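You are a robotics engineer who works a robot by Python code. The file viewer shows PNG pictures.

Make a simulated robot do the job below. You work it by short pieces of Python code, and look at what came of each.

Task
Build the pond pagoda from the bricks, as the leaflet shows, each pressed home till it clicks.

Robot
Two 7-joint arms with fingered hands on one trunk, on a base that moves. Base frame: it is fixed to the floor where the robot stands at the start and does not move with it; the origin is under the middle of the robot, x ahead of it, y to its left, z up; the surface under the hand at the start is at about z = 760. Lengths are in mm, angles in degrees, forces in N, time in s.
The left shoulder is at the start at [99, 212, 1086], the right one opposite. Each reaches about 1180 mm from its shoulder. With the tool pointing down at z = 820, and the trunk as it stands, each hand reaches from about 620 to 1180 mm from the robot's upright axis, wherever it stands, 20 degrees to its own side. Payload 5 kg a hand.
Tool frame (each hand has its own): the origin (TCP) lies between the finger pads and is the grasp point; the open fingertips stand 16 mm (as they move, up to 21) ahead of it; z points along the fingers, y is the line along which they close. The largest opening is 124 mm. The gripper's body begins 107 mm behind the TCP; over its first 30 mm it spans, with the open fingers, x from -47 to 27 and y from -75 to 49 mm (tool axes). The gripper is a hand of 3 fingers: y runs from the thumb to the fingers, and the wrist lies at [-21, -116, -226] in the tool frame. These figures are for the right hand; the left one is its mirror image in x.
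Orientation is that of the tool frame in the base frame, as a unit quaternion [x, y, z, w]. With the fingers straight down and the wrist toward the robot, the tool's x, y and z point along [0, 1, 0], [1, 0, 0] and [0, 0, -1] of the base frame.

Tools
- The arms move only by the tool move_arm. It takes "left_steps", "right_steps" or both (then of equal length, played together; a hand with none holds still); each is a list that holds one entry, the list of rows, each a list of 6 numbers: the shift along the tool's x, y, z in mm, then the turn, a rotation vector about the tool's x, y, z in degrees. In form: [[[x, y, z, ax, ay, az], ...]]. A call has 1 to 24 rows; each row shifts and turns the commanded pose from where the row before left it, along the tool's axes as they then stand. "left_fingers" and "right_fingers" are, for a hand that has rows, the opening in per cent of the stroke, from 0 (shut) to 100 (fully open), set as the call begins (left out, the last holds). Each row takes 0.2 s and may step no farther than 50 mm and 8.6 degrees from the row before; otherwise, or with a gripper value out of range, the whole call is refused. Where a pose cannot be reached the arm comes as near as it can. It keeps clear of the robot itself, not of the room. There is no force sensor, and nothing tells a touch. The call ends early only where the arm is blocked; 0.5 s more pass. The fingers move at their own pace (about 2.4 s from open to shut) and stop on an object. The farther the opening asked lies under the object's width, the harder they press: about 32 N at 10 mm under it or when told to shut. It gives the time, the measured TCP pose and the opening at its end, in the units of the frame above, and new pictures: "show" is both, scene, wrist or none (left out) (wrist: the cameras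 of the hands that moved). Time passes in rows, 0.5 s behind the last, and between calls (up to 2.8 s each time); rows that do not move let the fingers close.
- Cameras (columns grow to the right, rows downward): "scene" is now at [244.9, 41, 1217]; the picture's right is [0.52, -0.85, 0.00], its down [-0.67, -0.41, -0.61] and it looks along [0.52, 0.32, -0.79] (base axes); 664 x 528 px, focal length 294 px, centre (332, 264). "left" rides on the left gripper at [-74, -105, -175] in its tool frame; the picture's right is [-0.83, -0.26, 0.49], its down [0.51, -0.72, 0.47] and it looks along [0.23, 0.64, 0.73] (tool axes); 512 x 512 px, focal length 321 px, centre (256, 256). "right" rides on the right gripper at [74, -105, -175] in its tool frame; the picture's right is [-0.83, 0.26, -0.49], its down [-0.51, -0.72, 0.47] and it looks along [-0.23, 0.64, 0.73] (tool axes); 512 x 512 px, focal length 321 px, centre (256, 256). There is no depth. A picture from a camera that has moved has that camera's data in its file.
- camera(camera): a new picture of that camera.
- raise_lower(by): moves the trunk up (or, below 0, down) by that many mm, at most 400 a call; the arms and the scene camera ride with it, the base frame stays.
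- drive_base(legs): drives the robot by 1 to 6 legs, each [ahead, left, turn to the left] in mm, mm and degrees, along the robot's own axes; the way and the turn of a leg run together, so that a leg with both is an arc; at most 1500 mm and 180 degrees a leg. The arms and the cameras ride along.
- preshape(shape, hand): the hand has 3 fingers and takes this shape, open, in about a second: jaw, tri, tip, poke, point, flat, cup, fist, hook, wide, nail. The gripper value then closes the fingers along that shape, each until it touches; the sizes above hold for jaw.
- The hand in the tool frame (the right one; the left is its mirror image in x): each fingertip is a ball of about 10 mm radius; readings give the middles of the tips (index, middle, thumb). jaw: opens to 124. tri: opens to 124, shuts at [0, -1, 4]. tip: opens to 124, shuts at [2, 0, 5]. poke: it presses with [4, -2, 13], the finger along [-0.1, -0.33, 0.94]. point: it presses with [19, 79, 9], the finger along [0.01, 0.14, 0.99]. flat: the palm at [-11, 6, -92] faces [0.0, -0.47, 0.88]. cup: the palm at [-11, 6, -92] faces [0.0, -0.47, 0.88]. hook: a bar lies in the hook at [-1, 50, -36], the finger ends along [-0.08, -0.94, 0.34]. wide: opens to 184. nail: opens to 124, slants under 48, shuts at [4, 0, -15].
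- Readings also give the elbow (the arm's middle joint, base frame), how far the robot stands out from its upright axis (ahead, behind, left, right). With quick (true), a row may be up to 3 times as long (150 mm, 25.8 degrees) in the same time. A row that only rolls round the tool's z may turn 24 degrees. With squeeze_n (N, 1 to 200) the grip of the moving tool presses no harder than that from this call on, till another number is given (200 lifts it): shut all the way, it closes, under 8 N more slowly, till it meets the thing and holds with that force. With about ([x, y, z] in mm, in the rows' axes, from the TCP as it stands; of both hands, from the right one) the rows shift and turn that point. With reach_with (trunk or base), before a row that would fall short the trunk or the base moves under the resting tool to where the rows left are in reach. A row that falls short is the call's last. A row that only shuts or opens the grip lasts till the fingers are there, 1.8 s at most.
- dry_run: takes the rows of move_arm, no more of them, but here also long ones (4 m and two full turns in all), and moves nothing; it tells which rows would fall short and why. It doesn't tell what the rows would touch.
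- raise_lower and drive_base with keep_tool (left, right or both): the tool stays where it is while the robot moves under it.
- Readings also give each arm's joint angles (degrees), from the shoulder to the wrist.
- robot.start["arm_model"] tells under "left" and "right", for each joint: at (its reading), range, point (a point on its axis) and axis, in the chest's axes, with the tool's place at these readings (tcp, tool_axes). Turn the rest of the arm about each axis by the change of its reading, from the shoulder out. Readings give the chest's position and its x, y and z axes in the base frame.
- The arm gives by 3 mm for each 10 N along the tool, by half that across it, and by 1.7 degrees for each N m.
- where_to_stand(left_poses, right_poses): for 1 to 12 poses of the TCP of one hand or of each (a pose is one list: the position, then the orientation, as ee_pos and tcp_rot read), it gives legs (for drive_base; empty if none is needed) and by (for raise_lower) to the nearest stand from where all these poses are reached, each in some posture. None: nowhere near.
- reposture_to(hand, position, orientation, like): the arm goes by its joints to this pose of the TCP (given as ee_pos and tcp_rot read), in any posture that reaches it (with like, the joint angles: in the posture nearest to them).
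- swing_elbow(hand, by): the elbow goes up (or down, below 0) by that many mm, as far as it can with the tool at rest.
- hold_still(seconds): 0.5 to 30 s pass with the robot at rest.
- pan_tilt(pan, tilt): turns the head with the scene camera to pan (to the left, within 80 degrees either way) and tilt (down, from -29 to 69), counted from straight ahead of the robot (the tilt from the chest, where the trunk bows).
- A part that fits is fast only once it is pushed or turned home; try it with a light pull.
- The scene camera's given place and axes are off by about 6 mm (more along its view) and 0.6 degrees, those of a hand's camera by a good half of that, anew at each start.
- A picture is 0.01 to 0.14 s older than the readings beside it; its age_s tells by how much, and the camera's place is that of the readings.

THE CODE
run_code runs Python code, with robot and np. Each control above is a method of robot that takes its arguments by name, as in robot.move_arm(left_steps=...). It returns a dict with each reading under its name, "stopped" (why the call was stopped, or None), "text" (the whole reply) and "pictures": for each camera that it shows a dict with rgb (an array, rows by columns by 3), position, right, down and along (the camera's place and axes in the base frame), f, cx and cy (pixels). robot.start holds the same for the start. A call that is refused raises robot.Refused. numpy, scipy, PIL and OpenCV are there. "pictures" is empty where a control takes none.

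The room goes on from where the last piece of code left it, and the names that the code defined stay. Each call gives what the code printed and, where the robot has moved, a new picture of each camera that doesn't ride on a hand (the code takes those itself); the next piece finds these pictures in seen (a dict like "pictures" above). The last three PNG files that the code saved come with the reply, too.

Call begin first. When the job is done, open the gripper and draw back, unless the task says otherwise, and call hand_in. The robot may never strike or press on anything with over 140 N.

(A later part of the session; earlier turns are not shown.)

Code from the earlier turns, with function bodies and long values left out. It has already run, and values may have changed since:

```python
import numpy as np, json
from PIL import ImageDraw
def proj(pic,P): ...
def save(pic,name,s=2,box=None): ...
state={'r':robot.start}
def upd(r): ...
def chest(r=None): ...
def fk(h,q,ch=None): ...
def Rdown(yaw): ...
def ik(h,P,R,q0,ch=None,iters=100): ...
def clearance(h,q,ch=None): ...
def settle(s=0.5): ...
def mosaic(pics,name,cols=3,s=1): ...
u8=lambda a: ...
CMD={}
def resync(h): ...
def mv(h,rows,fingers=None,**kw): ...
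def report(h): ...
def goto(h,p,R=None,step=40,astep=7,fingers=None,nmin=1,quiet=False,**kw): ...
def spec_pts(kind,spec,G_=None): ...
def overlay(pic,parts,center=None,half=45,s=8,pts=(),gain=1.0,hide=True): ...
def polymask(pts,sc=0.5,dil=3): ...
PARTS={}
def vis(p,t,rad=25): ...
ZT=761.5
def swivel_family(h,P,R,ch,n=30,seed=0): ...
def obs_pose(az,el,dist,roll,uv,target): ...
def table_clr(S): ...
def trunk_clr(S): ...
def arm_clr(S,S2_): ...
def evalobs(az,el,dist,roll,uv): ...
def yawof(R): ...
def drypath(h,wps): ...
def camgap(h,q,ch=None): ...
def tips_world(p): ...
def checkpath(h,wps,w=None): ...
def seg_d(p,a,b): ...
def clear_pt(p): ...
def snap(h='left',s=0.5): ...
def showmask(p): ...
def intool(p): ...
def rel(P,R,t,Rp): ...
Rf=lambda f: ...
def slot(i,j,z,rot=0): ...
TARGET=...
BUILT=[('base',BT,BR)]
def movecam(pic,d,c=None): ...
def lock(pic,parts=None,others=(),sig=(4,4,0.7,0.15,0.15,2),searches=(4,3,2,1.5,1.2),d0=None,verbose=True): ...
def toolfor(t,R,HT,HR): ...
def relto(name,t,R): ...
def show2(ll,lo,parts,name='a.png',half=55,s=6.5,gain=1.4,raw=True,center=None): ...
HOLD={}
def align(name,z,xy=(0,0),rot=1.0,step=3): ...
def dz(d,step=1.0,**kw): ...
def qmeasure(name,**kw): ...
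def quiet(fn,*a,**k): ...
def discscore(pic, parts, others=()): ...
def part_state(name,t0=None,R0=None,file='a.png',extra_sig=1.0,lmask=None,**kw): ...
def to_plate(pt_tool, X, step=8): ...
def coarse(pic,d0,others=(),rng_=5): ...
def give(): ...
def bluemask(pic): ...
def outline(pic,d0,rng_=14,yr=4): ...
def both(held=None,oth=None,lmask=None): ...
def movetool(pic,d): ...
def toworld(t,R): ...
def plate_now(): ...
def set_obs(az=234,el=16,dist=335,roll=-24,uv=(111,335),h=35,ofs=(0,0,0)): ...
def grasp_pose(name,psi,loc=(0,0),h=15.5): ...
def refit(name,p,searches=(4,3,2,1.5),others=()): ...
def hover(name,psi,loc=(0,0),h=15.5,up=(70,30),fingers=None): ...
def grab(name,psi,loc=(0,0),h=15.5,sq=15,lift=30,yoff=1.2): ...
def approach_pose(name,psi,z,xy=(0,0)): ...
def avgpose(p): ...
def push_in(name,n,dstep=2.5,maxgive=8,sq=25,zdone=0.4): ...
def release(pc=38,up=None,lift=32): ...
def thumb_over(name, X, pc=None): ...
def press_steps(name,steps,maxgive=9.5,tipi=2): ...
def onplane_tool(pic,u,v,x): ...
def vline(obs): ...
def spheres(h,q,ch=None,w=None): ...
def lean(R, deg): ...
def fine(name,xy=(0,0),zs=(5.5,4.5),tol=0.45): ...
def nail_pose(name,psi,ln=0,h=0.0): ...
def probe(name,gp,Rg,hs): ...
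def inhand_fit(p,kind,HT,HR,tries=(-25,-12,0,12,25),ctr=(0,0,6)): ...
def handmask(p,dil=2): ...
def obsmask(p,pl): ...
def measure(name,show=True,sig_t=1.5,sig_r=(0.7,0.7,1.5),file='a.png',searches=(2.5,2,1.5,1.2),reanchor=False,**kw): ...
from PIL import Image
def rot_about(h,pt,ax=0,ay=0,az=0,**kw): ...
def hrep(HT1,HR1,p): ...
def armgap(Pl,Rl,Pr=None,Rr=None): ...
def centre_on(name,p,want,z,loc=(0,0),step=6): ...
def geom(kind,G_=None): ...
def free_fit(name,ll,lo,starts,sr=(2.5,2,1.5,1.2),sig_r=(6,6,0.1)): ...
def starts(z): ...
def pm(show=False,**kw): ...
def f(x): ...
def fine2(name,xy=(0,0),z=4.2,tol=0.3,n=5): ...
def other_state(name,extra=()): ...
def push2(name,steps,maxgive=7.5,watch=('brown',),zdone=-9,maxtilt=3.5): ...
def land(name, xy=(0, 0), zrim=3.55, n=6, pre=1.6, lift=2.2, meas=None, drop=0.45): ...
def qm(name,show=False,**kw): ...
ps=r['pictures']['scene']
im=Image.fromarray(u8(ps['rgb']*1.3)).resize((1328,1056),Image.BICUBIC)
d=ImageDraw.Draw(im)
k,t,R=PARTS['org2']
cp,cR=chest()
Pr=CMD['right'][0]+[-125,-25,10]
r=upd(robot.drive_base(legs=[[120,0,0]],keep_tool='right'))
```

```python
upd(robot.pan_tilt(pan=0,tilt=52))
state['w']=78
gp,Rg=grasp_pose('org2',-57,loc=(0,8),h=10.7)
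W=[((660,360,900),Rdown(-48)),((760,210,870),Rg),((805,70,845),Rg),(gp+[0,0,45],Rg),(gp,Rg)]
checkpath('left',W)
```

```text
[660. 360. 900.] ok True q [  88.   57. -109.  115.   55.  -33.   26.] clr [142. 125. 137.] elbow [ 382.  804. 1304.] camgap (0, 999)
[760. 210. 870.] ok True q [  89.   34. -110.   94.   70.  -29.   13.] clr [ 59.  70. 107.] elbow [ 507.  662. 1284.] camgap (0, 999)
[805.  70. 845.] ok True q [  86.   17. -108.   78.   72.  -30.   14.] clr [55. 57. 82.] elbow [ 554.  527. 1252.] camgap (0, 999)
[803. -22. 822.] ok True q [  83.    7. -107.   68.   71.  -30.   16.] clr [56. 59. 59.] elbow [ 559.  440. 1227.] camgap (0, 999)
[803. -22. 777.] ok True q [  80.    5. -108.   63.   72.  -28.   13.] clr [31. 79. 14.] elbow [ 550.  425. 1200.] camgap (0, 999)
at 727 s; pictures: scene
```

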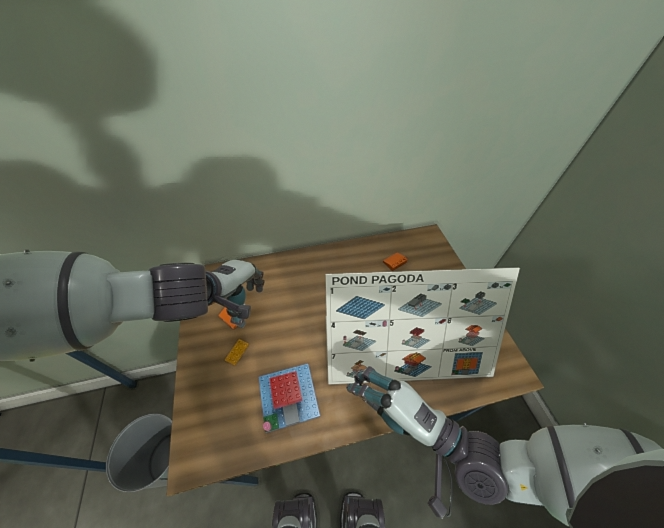

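```python
for w_ in W[:3]: goto('left',*w_,step=28,astep=6,fingers=64)
checkpath('left',W[3:])
goto('left',*W[3],step=15);p=snap();refit('org2',p,searches=(6,5,4,3,2,1.5))
gp,Rg=grasp_pose('org2',-57,loc=(0,8),h=10.7);checkpath('left',[(gp,Rg)])
save(overlay(p,[PARTS['org2']],half=85,s=4.3,gain=1.5,pts=tips_world(p)),'a.png',1)
```

```text
left cmd [660. 360. 900.] meas-cmd [ 0.5 -1.4 -0.1] aerr [ 0.1 -0.2 -0.1] w 80.4 q [  88   57 -108  115   55  -33   25] clr [144. 124. 139.]
left cmd [760. 210. 870.] meas-cmd [ 0.7 -2.5 -1.1] aerr [0.2 0.1 0.1] w 80.4 q [  88   34 -109   94   70  -30   12] clr [ 60.  69. 105.]
left cmd [805.  70. 845.] meas-cmd [-0.   0.4 -1. ] aerr [0.2 0.1 0.1] w 80.4 q [  85   17 -107   78   72  -30   14] clr [84. 57. 79.]
[803. -22. 822.] ok True q [  83.    7. -107.   68.   71.  -31.   16.] clr [56. 59. 59.] elbow [ 559.  441. 1226.] camgap (0, 999)
[803. -22. 777.] ok True q [  79.    5. -108.   63.   71.  -28.   13.] clr [31. 79. 14.] elbow [ 550.  426. 1199.] camgap (0, 999)
left cmd [803.  -21.6 822.4] meas-cmd [-0.4 -0.3 -0.2] aerr [0.1 0.  0.1] w 80.4 q [  83    6 -107   68   71  -31   16] clr [56. 77. 57.]
s34 t [808.31 -16.83 761.5 ] ypr [122.93   0.     0.  ] n 235 mad 0.14
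   moved [-1.36  0.44] -0.1
[802. -21. 777.] ok True q [  80.    5. -108.   63.   71.  -28.   13.] clr [31. 79. 14.] elbow [ 550.  426. 1201.] camgap (0, 999)
at 736 s; pictures: scene, a.png
```

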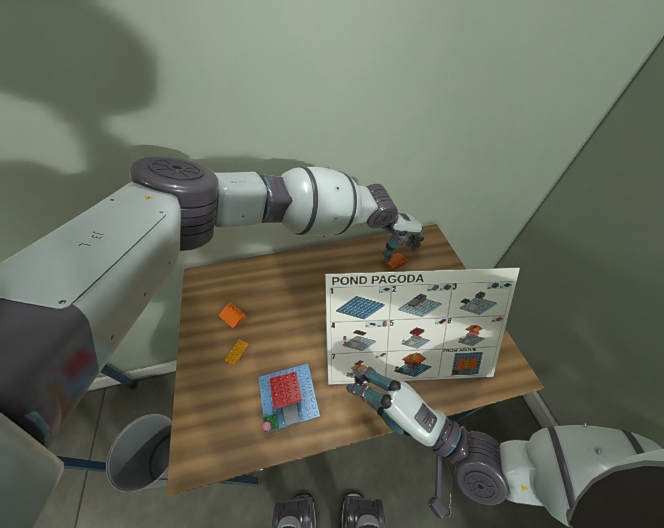

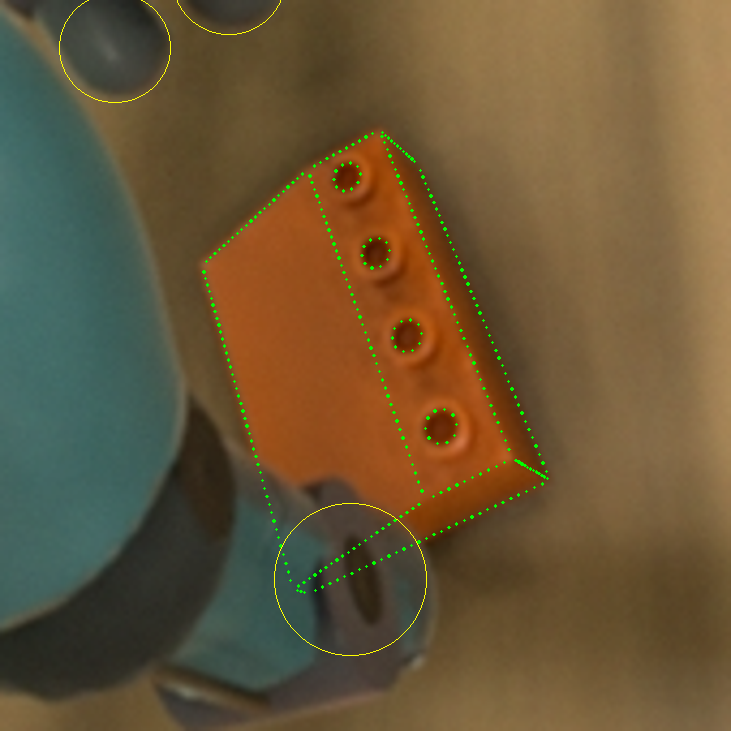

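```python
zg=ZT+11.2+5.2
goto('left',gp+[0,0,22],Rg,step=8,quiet=True);p=snap();refit('org2',p)
centre_on('org2',p,(0.0,-0.7),zg,loc=(0,8),step=6);report('left')
mv('left',[[0]*6],fingers=0,squeeze_n=16);mv('left',[[0]*6]);pd=snap();print('width',state['r']['left_width'],pd['tips'].tolist())
refit('org2',pd,searches=(4,3,2,1.5));k,t,R=PARTS['org2'];HT,HR=rel(*pd['tool'],t,R);print('in hand',HT,yawof(R),yawof(Rg))
dz(25,step=6,quiet=True);p1=snap();print('width',state['r']['left_width'],p1['tips'].tolist())
HOLD.update(t=HT,R=HR,kind=k)
mosaic([overlay(intool(p),[(k,HT,HR)],half=80,s=4.4,gain=1.6) for p in (pd,p1)],'a.png',2)
```

```text
s34 t [808.48 -16.62 761.5 ] ypr [122.78   0.     0.  ] n 190 mad 0.12
   moved [0.17 0.21] -0.15
  part in tool [ 0.27 -0.03 37.86]
left cmd [802.2 -21.6 777.9] meas-cmd [ 1.5 -0.1 -1.5] aerr [0.1 0.  0.2] w 80.4 q [  79    5 -107   63   71  -28   13] clr [30. 79. 15.]
width 56.1 [[-12.7, 37.4, 5.0], [12.8, 37.0, 5.3], [-0.8, -42.2, 3.7]]
s34 t [807.2  -14.94 761.5 ] ypr [123.2   0.    0. ] n 141 mad 0.13
   moved [-1.28  1.68] 0.42
in hand [ 7.32 -2.9  15.73] 123.20341421055235 32.93487324347036
width 56.1 [[-12.7, 37.4, 5.0], [12.8, 37.0, 5.3], [-0.8, -42.2, 3.7]]
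at 743 s; pictures: scene, a.png
```

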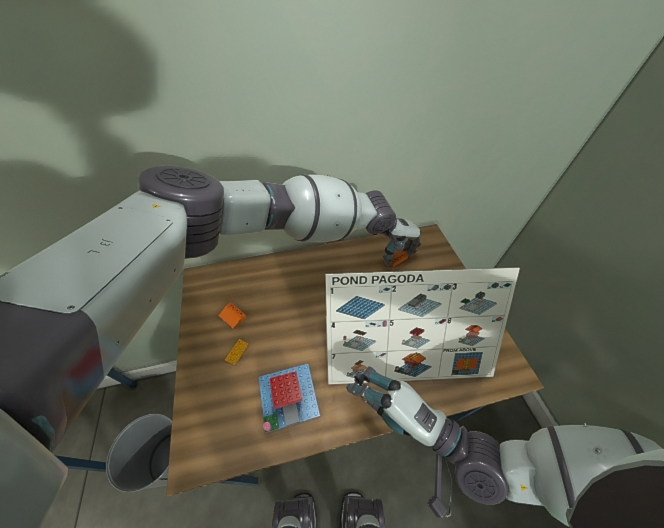

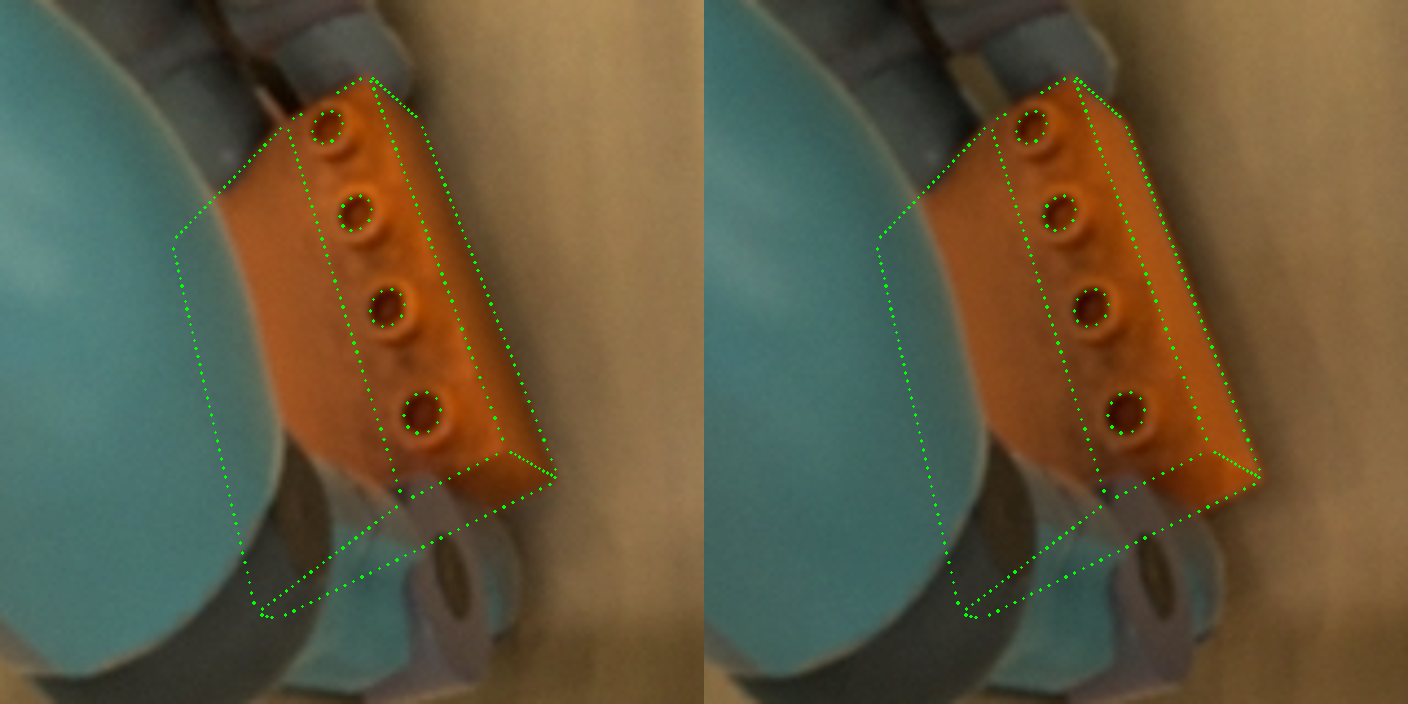

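```python
state['w']=57
for w_ in [W[2],W[1],W[0],((575,410,910),Rdown(-10))]: goto('left',*w_,step=22,astep=5,quiet=True)
report('left')
r=upd(robot.drive_base(legs=[[-120,0,0]],keep_tool='right'));settle(0.8);print(state['r']['text'])
resync('left');resync('right');upd(robot.pan_tilt(pan=10,tilt=45))
p=snap();save(overlay(intool(p),[('s34',HOLD['t'],HOLD['R'])],half=80,s=4.4,gain=1.4),'a.png',1)
```

```text
left cmd [575. 410. 910.] meas-cmd [ 0.2 -1.  -1. ] aerr [-0.2  0.1  0. ] w 56.1 q [ 73  66 -98 133  23 -61  76] clr [165. 175. 146.]
t: 754.1
left_ee_pos: [454.9, 410.8, 910.2]
left_tcp_rot: [0.767, 0.642, -0.002, 0.0]
left_width: 56.6
left_shape: tri
left_fingertips: [[-11.5, 37.3, 5.1], [12.9, 36.7, 5.0], [-1.7, -42.0, 2.2]]
left_joint angles: [73.4, 66.1, -98.3, 132.9, 22.9, -61.0, 76.2]
left_elbow: [181.3, 840.6, 1270.2]
right_ee_pos: [379.9, 147.9, 882.7]
right_tcp_rot: [0.308, 0.812, 0.478, 0.132]
right_width: 0.0
right_shape: jaw
right_fingertips: [[10.5, 4.2, 4.7], [-14.9, 1.2, 2.1], [-1.6, -3.1, 2.2]]
right_joint angles: [34.8, 61.3, -86.6, 116.7, -115.7, -40.3, 157.8]
right_elbow: [95.0, -407.9, 1136.7]
trunk travel left (down, up): [-554.0, 9.0]
robot x, y, heading: [-33.5, 206.3, -0.2]
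stands out: [571.0, 260.0, 713.0, 696.0]
chest position: [-38.2, 208.1, 1374.9]
chest axes: [[0.9876, -0.0018, -0.1573], [0.0018, 1.0, 0.0], [0.1573, -0.0003, 0.9876]]
head pan, tilt: [0.0, 52.1]
at 756 s; pictures: scene, a.png
```

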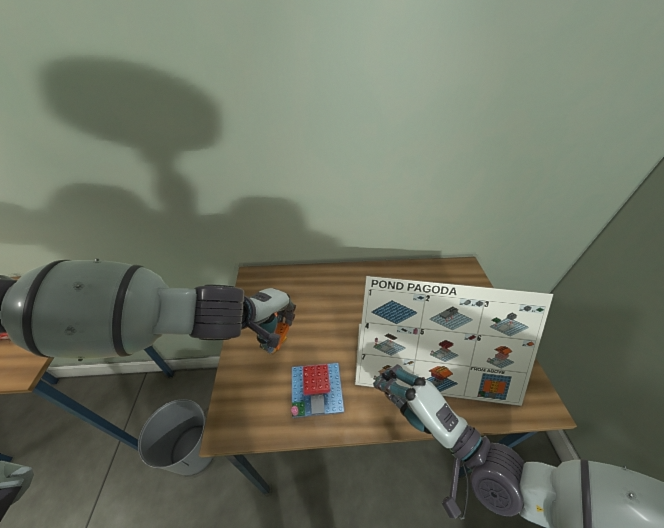

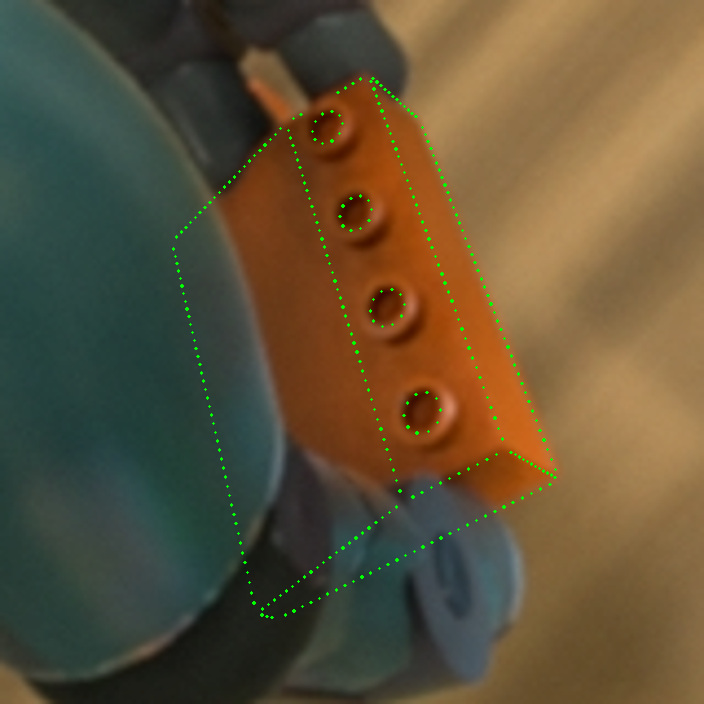

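```python
P,Rt=approach_pose('orgL',12.5,16);HOLD['Ra']=None;print(P,yawof(Rt)-90)
W=[(P+[15,30,30],Rt),(P,Rt),(P-[0,0,16],Rt)]
checkpath('left',W)
kw=dict(az=234,el=9,dist=345,roll=-24,uv=(108,330),h=72)
Pr,Rr=obs_pose(kw['az'],kw['el'],kw['dist'],kw['roll'],kw['uv'],plate_now()+[0,0,kw['h']]);print(armgap(P-[0,0,16],Rt,Pr,Rr),armgap(P+[7,-31,-16],Rt,Pr,Rr))
set_obs(**kw)
goto('left',*W[0],step=15,astep=4,quiet=True);goto('left',*W[1],step=8)
t1,R1=qmeasure('orgL',sig_t=2,sig_r=(2,2,2),searches=(3.5,2.5,2,1.5,1.2),reanchor=True,half=80,s=4.4)
```

```text
[391.61 321.81 863.62] 14.354525198121678
[407. 352. 894.] ok True q [ 65.  53. -96. 137.  16. -92. 104.] clr [137. 299. 131.] elbow [ 245.  779. 1193.] camgap (0, 999)
[392. 322. 864.] ok True q [ 63.  48. -98. 135.  12. -94. 106.] clr [108. 355. 101.] elbow [ 258.  751. 1162.] camgap (0, 999)
[392. 322. 848.] ok True q [ 62.  48. -99. 133.  11. -93. 107.] clr [106. 373.  85.] elbow [ 256.  749. 1156.] camgap (0, 999)
(75, array([ 308.,  224., 1023.]), array([367., 138., 965.])) (51, array([ 315.,  193., 1023.]), array([367., 138., 965.]))
[378. 143. 894.] ok True q [  35.   62.  -87.  116. -118.  -44.  160.] clr [ 86. 473.  72.] elbow [  94. -408. 1140.] camgap (0, 999)
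right cmd [378.2 142.5 893.9] meas-cmd [-1.7 -0.8  0.6] aerr [-0.1  0.2 -0. ] w 0.0 q [  35   62  -87  117 -118  -44  160] clr [ 95. 478.  73.]
left cmd [391.6 321.8 863.6] meas-cmd [ 0.3 -0.6  1.1] aerr [ 0.   0.1 -0.1] w 56.4 q [ 62  48 -98 135  12 -94 106] clr [109. 374. 103.]
  pred [ 0.23  0.38 16.66] [-0.17 -0.05  0.28]  FIT [ 0.03  0.71 15.84] [-0.1  -0.92  0.36] w 56.4 | plate [-3.07  0.12 -1.79]
at 761 s; pictures: scene, a.png
```

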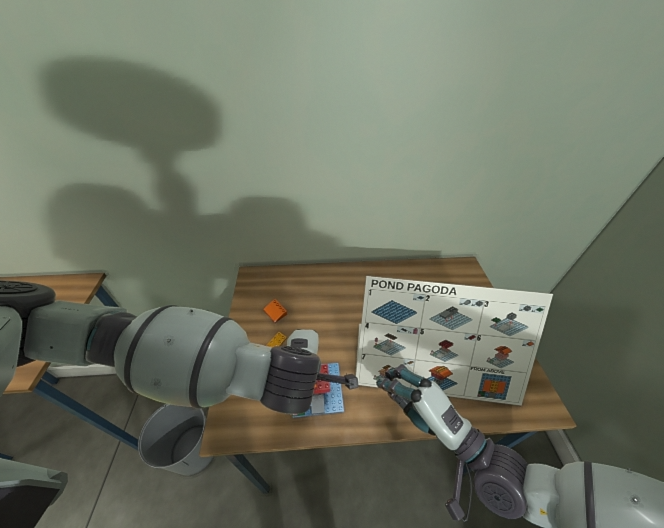

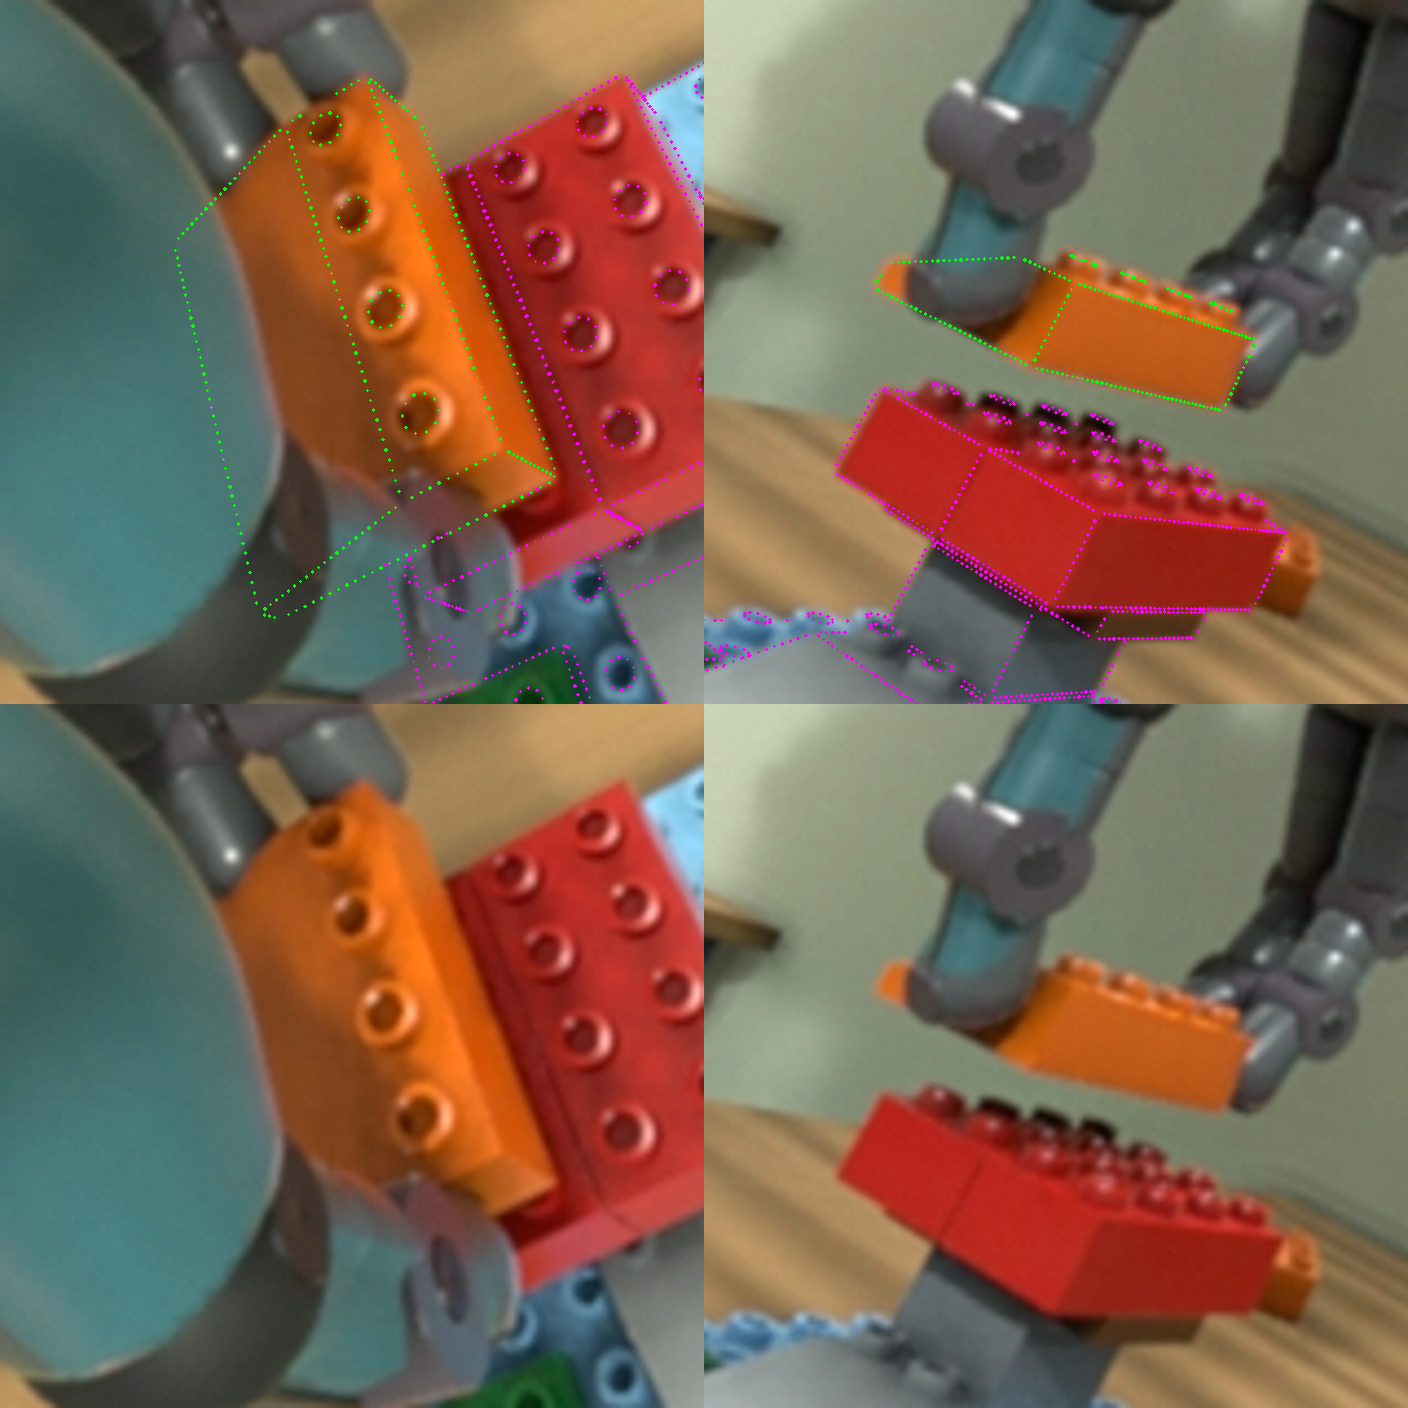

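```python
def qm(name,show=False,**kw): return qmeasure(name,sig_t=1.5,sig_r=(1,1,1.5),reanchor=True,show=show,half=80,s=4.4,**kw)
def refs(*names): print('    ',*[other_state(n,[(HOLD['kind'],HOLD['wt'],HOLD['wR'])]) for n in names])
refs('redR','redL')
mv('left',[[0]*6]*3,fingers=0,squeeze_n=25)
align('orgL',8,xy=(0,0.2),rot=0.8,step=3);qm('orgL');refs('redR','redL')
align('orgL',5.3,xy=(0,0.2),rot=0.7,step=1.5);qm('orgL');refs('redR','redL')
align('orgL',4.0,xy=(0,0.2),rot=0.5,step=1);qm('orgL',True);refs('redR','redL');print(give())
```

```text
redR [-0.   0.  -0.4] [ 0.1 -0.2  0.4] redL [ 0.2 -0.1  0.2] [-0.5 -1.4  0.3]
left cmd [391.1 321.5 855.7] meas-cmd [0.3 0.2 0.3] aerr [ 0.3  0.1 -0.1] w 54.8 q [ 62  47 -98 134  12 -95 106] clr [107. 375.  95.]
  pred [-0.27 -0.01  7.96] [-0.02  0.04 -0.18]  FIT [0.35 0.22 7.89] [-0.05 -0.33 -0.62] w 54.8 | plate [-3.24  0.   -1.75]
     redR [-0.   0.  -0.4] [ 0.1 -0.2  0.4] redL [0.3 0.2 0.1] [-0.6 -0.7  0.2]
left cmd [391.1 321.8 853.1] meas-cmd [0.2 0.8 0.5] aerr [-0.1  0.1  0. ] w 54.8 q [ 62  47 -98 134  12 -95 106] clr [108. 375.  92.]
  pred [0.39 0.2  5.54] [-0.03 -0.25 -0.07]  FIT [0.36 0.35 5.3 ] [ 0.09 -0.37 -0.19] w 54.8 | plate [-3.28 -0.11 -1.81]
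     redR [-0.   0.  -0.4] [ 0.2 -0.1  0.5] redL [ 0.1  0.1 -1.1] [-1.5  2.1  0.1]
left cmd [390.9 322.1 851.7] meas-cmd [ 0.2 -0.8  0.9] aerr [-0.2  0.1 -0.1] w 54.8 q [ 62  47 -98 134  12 -95 106] clr [107. 374.  92.]
  pred [0.44 0.32 4.26] [ 0.07 -0.37 -0.2 ]  FIT [ 1.15 -0.07  4.36] [ 0.27 -0.46  1.12] w 55.0 | plate [-3.27 -0.08 -1.76]
     redR [-0.   0.  -0.4] [ 0.1 -0.1  0.5] redL [ 0.1  0.2 -1.3] [-1.4  2.3  0.1]
1.4326934539938065
at 765 s; pictures: scene, a.png
```

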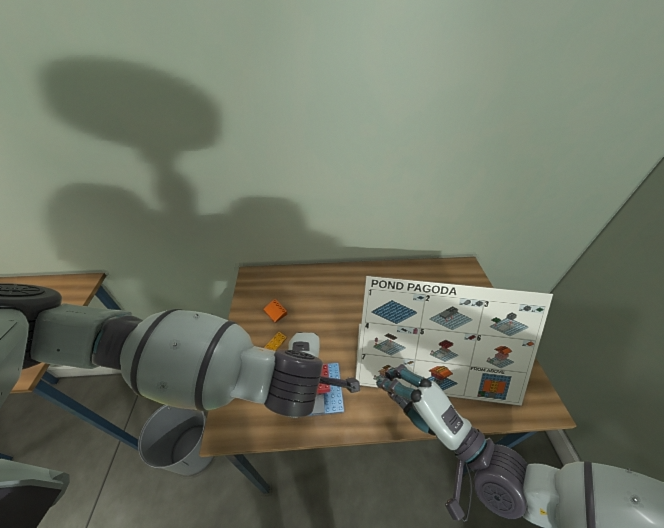

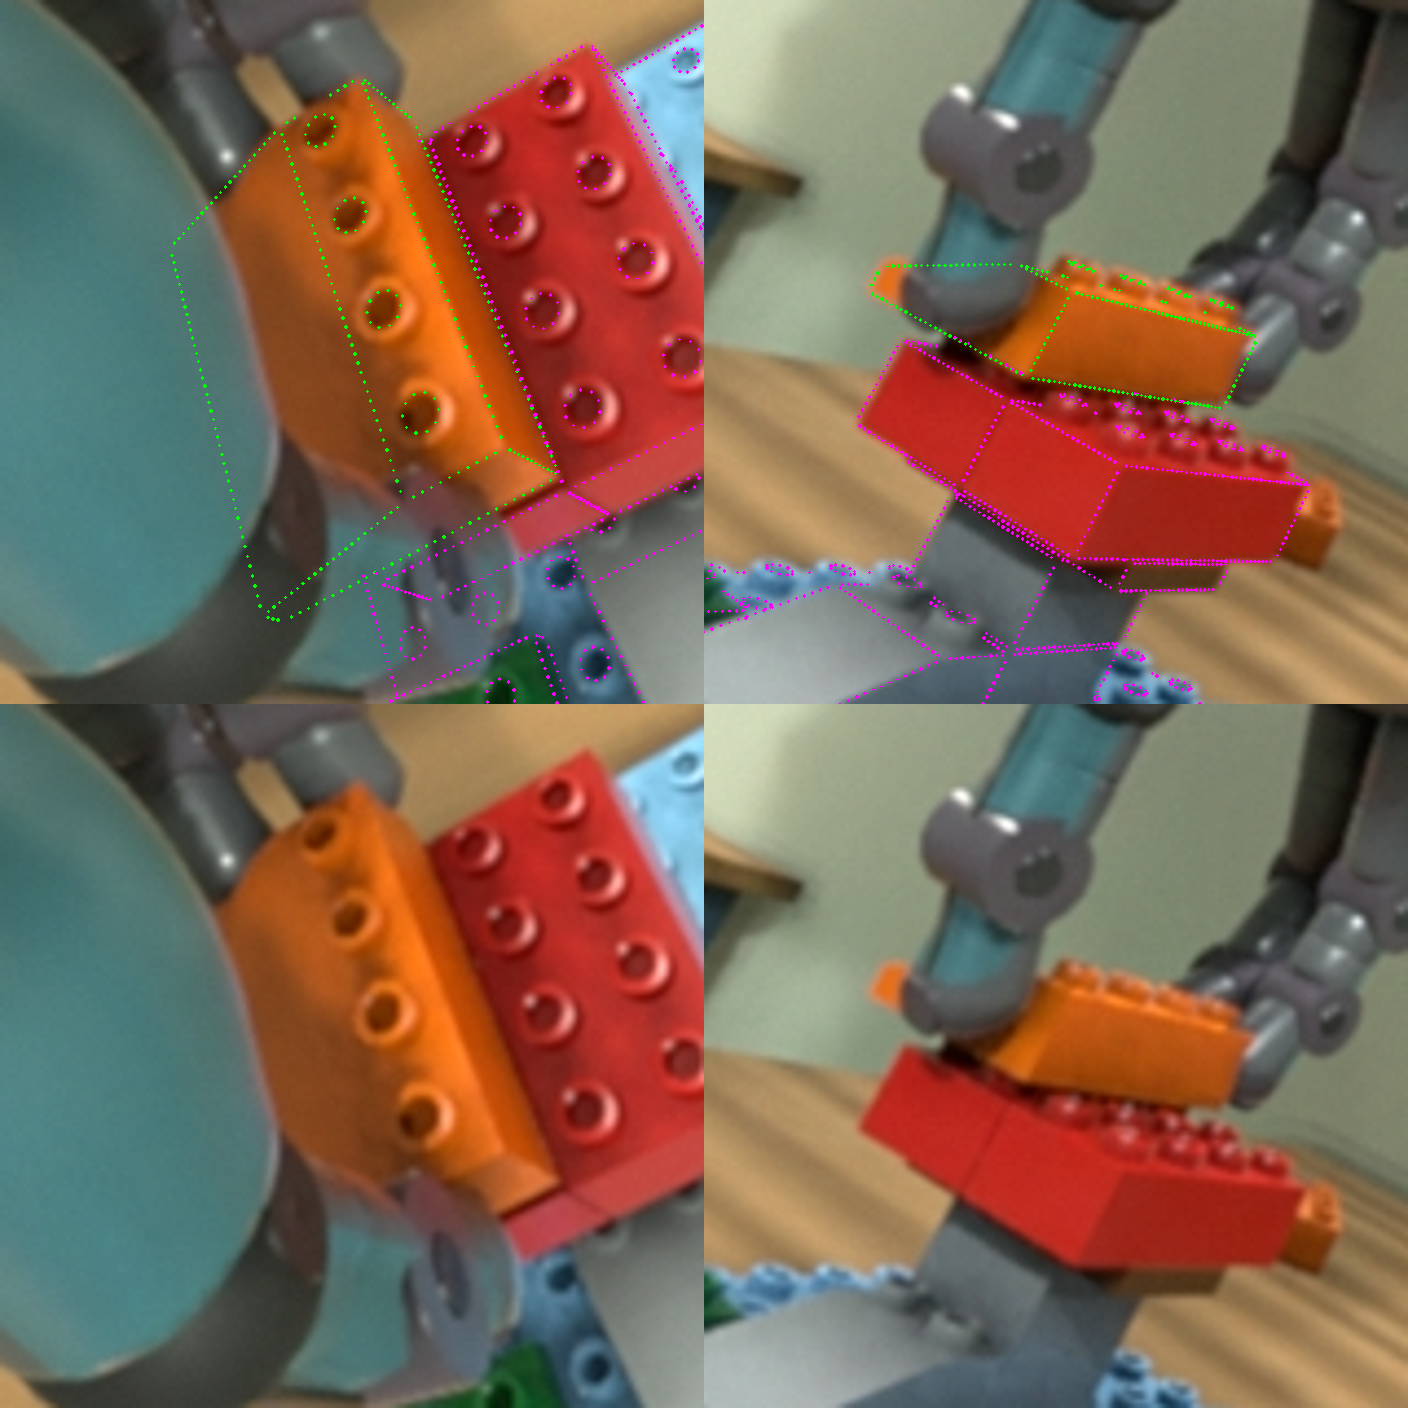

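```python
align('orgL',4.4,xy=(0.1,0.1),rot=0.65,step=1);qm('orgL')
print(fine2('orgL',(0.0,0.1),z=4.1,tol=0.35,n=3))
state['loaded']=True
for d in (1.3,1.2):
    dz(-d,step=1,quiet=True);qm('orgL',True);print('   give',round(give(),1))
state['loaded']=False
```

```text
left cmd [390.8 323.  851.7] meas-cmd [0.6 0.1 0.2] aerr [ 0.2 -0.2  0.2] w 55.0 q [ 62  47 -98 134  12 -95 105] clr [107. 374.  92.]
  pred [-0.19  0.19  4.34] [0.25 0.03 0.62]  FIT [-0.54  0.14  4.42] [0.17 0.24 0.33] w 55.0 | plate [-3.31 -0.21 -1.78]
  pred [-0.6   0.2   3.79] [0.1  0.16 0.32]  FIT [-0.54  0.1   4.05] [-0.09 -0.1   0.14] w 55.0 | plate [-3.51 -0.49 -1.77]
  pred [0.45 0.03 4.1 ] [ 0.01 -0.01  0.14]  FIT [0.45 0.18 3.74] [ 0.2  -0.19  0.07] w 55.0 | plate [-3.36 -0.34 -1.74]
  pred [0.54 0.18 3.8 ] [ 0.17 -0.19  0.08]  FIT [0.52 0.19 3.67] [ 0.16 -0.28  0.12] w 55.0 | plate [-3.19 -0.27 -1.78]
False
  pred [ 0.33 -0.08  3.11] [ 0.28 -0.22  0.39]  FIT [ 0.33 -0.13  3.35] [ 0.15 -0.07  0.43] w 55.0 | plate [-2.69 -1.19 -1.62]
   give 0.5
  pred [ 0.35 -0.11  3.18] [ 0.15 -0.09  0.42]  FIT [ 0.46 -0.18  3.25] [ 0.11 -0.27  0.38] w 54.9 | plate [-2.79 -1.17 -1.54]
   give 1.6
at 771 s; pictures: scene, a.png
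```

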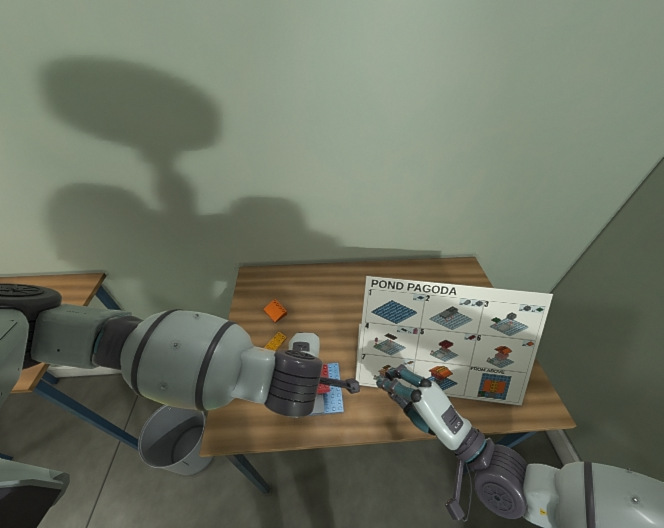

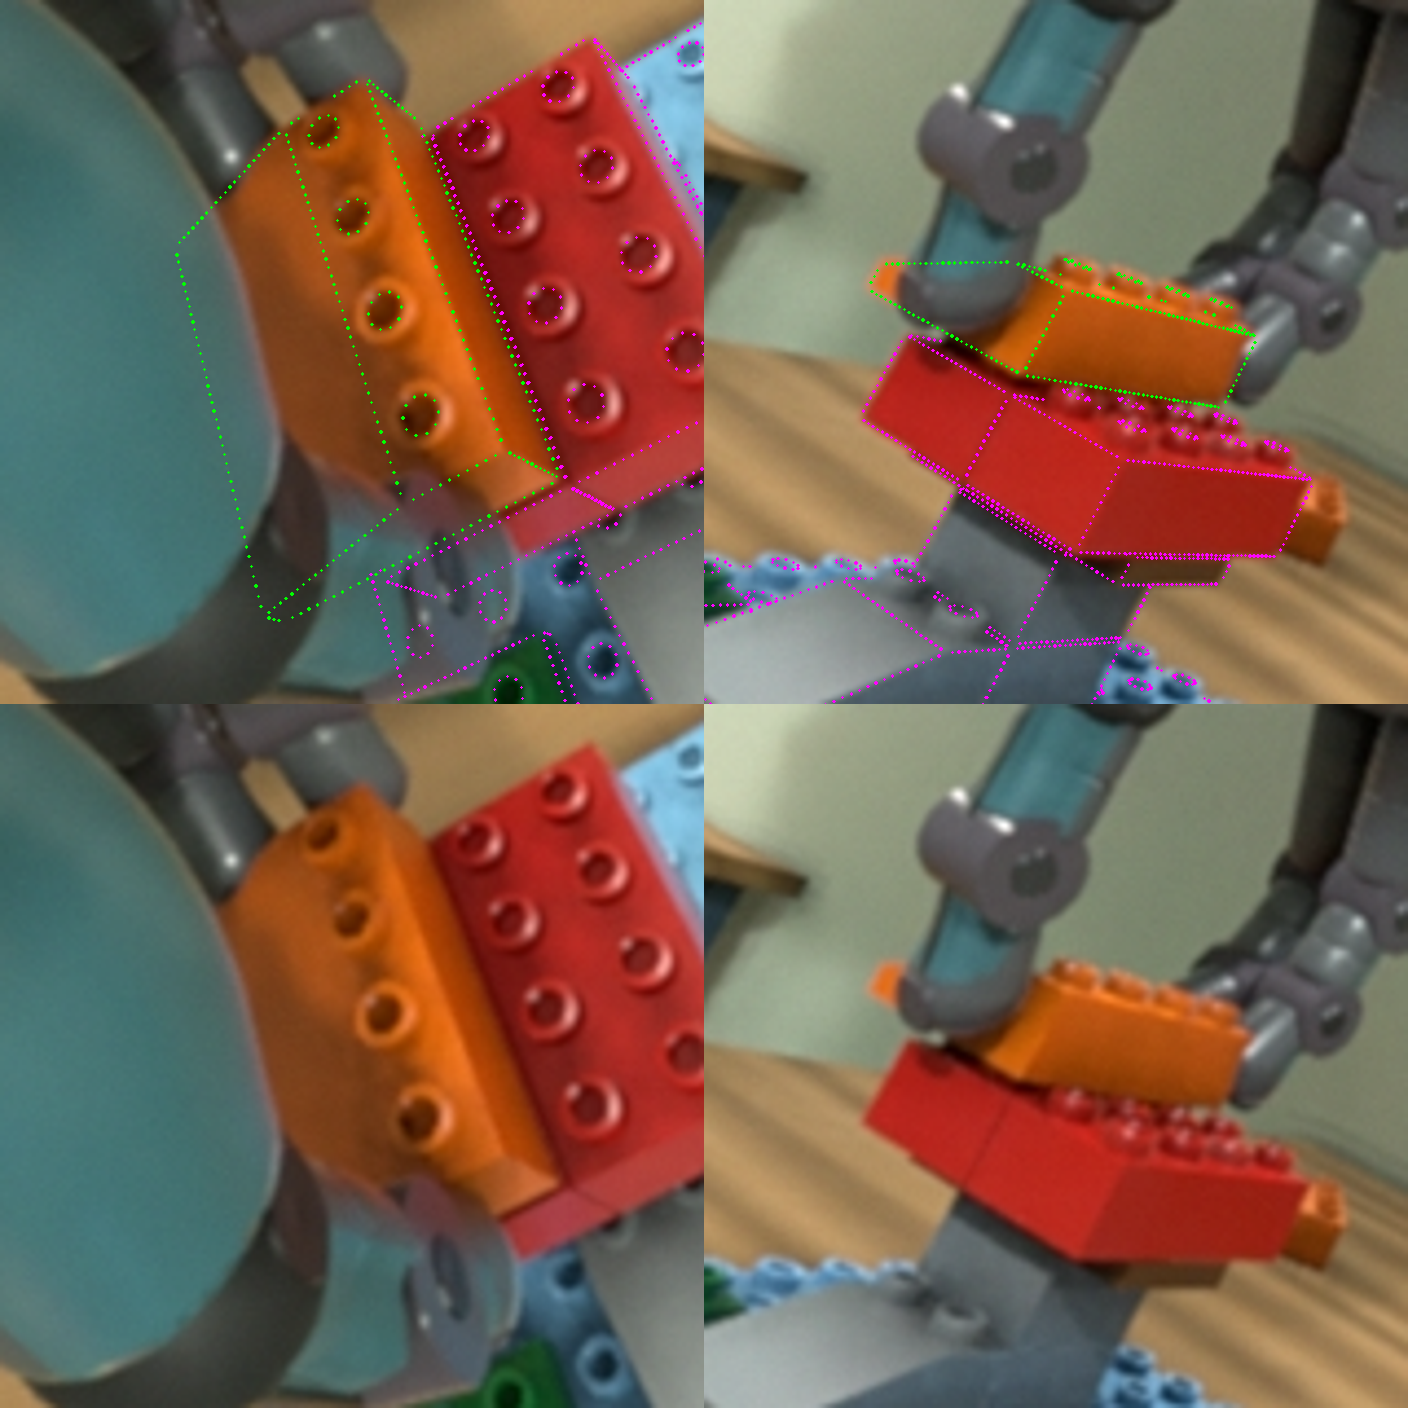

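```python
print(land('orgL',(0.0,0.25),zrim=3.25,n=3,pre=2.0,lift=2.0,drop=0.4));refs('redR')
```

```text
pred [ 1.13 -0.03  3.05] [ 0.05 -0.39  0.7 ]  FIT [ 0.46 -0.02  2.97] [-0.14 -0.07  0.45] w 54.1 | plate [-2.76 -2.59 -1.09]
    give 2.6
  pred [ 0.5  -0.03  3.03] [-0.12 -0.07  0.54]  FIT [ 0.39 -0.13  3.08] [-0.4   0.22  0.49] w 54.1 | plate [-2.79 -3.29 -1.21]
    give 2.7
  pred [ 0.46 -0.17  3.15] [-0.38  0.26  0.53]  FIT [ 0.33 -0.13  3.22] [-0.44  0.62  0.51] w 54.1 | plate [-2.91 -3.22 -1.13]
    give 2.5
False
     redR [ 0.   0.  -0.3] [-0.  -0.4  0.4]
at 779 s; pictures: scene, a.png
```

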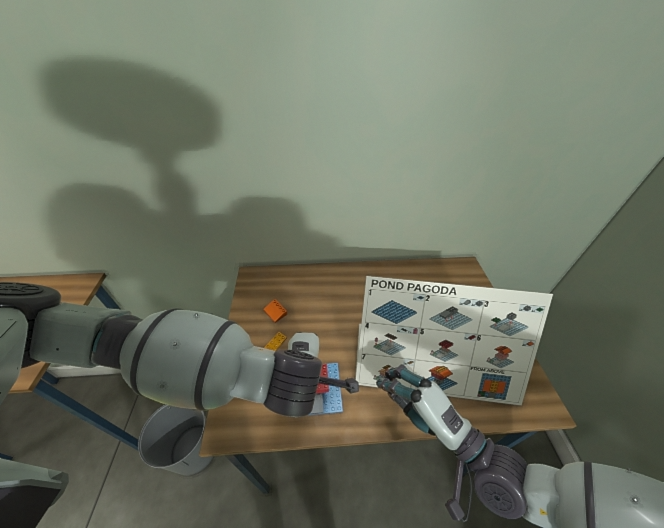

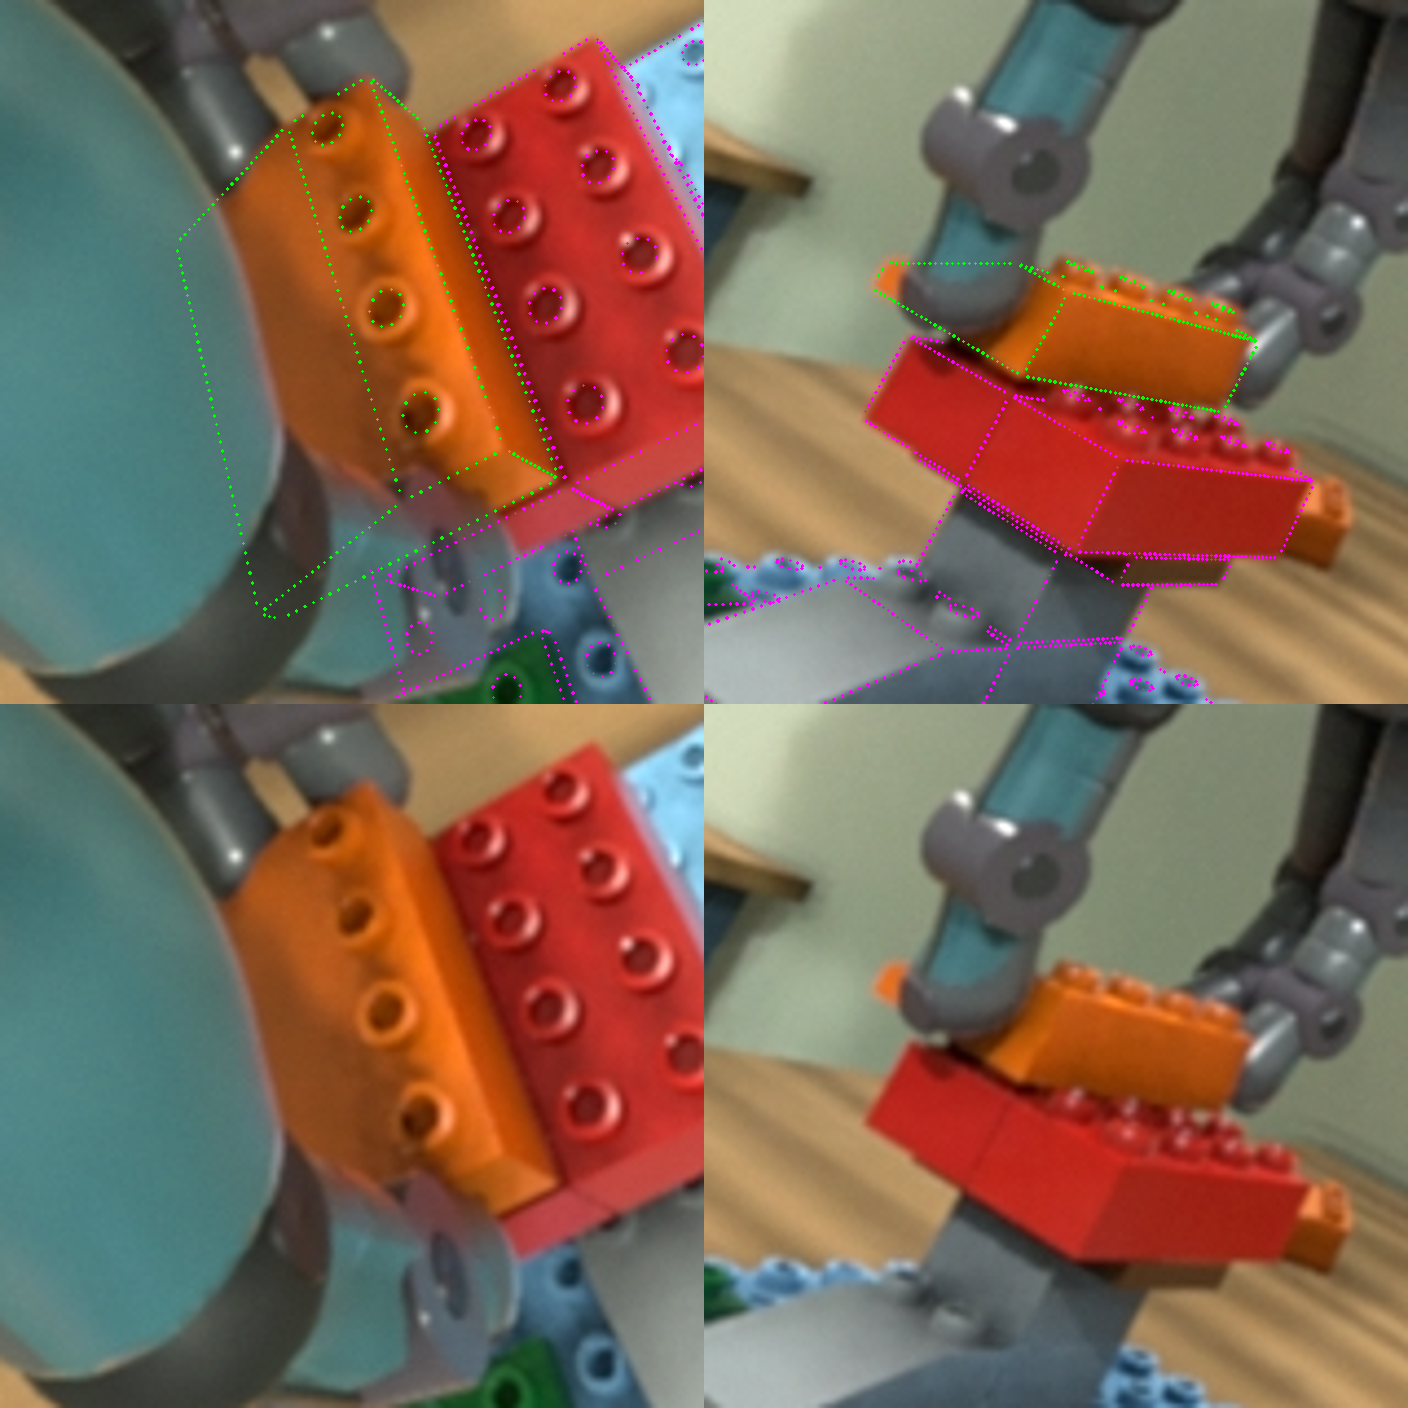

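```python
mv('left',[[0]*6]*2,fingers=0,squeeze_n=32)
push2('orgL',[2,2,2,2,1.5,1.5],maxgive=11.5,watch=('redR','brown'),maxtilt=3.0);print(HOLD['ll']['tips'].tolist())
```

```text
pred [ 0.1  -0.1   2.64] [-0.77  0.6   0.41]  FIT [ 0.35 -0.01  2.95] [-0.55  0.59  0.38] w 51.6 | plate [-2.86 -2.11 -1.04]
    give 4.5 inhand [ 7.1 -2.7 16.3] redR [-0.   0.1 -0.4] [ 0.  -0.3  0.4] brown [-0.1 -0.1 -0.2] [-0.1 -0.  -0.1]
  pred [0.4  0.11 2.71] [-0.57  0.59  0.4 ]  FIT [0.43 0.   2.95] [-0.56  0.57  0.27] w 51.5 | plate [-3.14 -2.47 -1.03]
    give 6.3 inhand [ 7.1 -2.8 16. ] redR [-0.   0.1 -0.4] [-0.  -0.3  0.4] brown [-0.1 -0.1 -0.2] [-0.2  0.2 -0. ]
  pred [0.47 0.14 2.33] [-0.5   0.54  0.17]  FIT [ 0.41 -0.07  2.7 ] [-0.49  0.48  0.41] w 51.9 | plate [-3.35 -2.49 -0.87]
    give 7.5 inhand [ 7.2 -3.  15.7] redR [ 0.   0.  -0.4] [-0.1 -0.4  0.4] brown [-0.1 -0.  -0.1] [-0.2  0.3  0. ]
  pred [0.73 0.02 2.33] [-0.54  0.48  0.37]  FIT [ 0.48 -0.09  2.65] [-0.32  0.58  0.45] w 52.0 | plate [-4.32 -2.67 -0.78]
    give 9.2 inhand [ 7.4 -3.1 15.4] redR [ 0.   0.  -0.4] [-0.1 -0.4  0.4] brown [-0.1 -0.1 -0.2] [-0.1  0.  -0. ]
  pred [ 0.4  -0.09  2.17] [-0.3   0.53  0.43]  FIT [ 0.35 -0.05  2.08] [-0.41  0.62  0.48] w 52.0 | plate [-3.98 -2.22 -0.9 ]
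    give 9.9 inhand [ 7.5 -3.1 15.4] redR [ 0.   0.1 -0.5] [-0.1 -0.5  0.4] brown [-0.1 -0.1 -0.3] [-0.1  0.  -0.1]
  pred [ 0.22 -0.02 -0.01] [-0.35  0.55  0.46]  FIT [ 0.06 -0.15  0.14] [-0.56  0.81  0.49] w 52.0 | plate [-3.91 -2.58 -0.97]
    give 9.6 inhand [ 7.6 -3.2 15.3] redR [ 0.   0.  -0.4] [-0.  -0.5  0.4] brown [-0.1 -0.1 -0.3] [ 0.  -0.2 -0. ]
[[-11.8, 36.0, 4.5], [12.8, 36.0, 4.0], [0.5, -42.6, 3.1]]
at 786 s; pictures: scene, a.png
```

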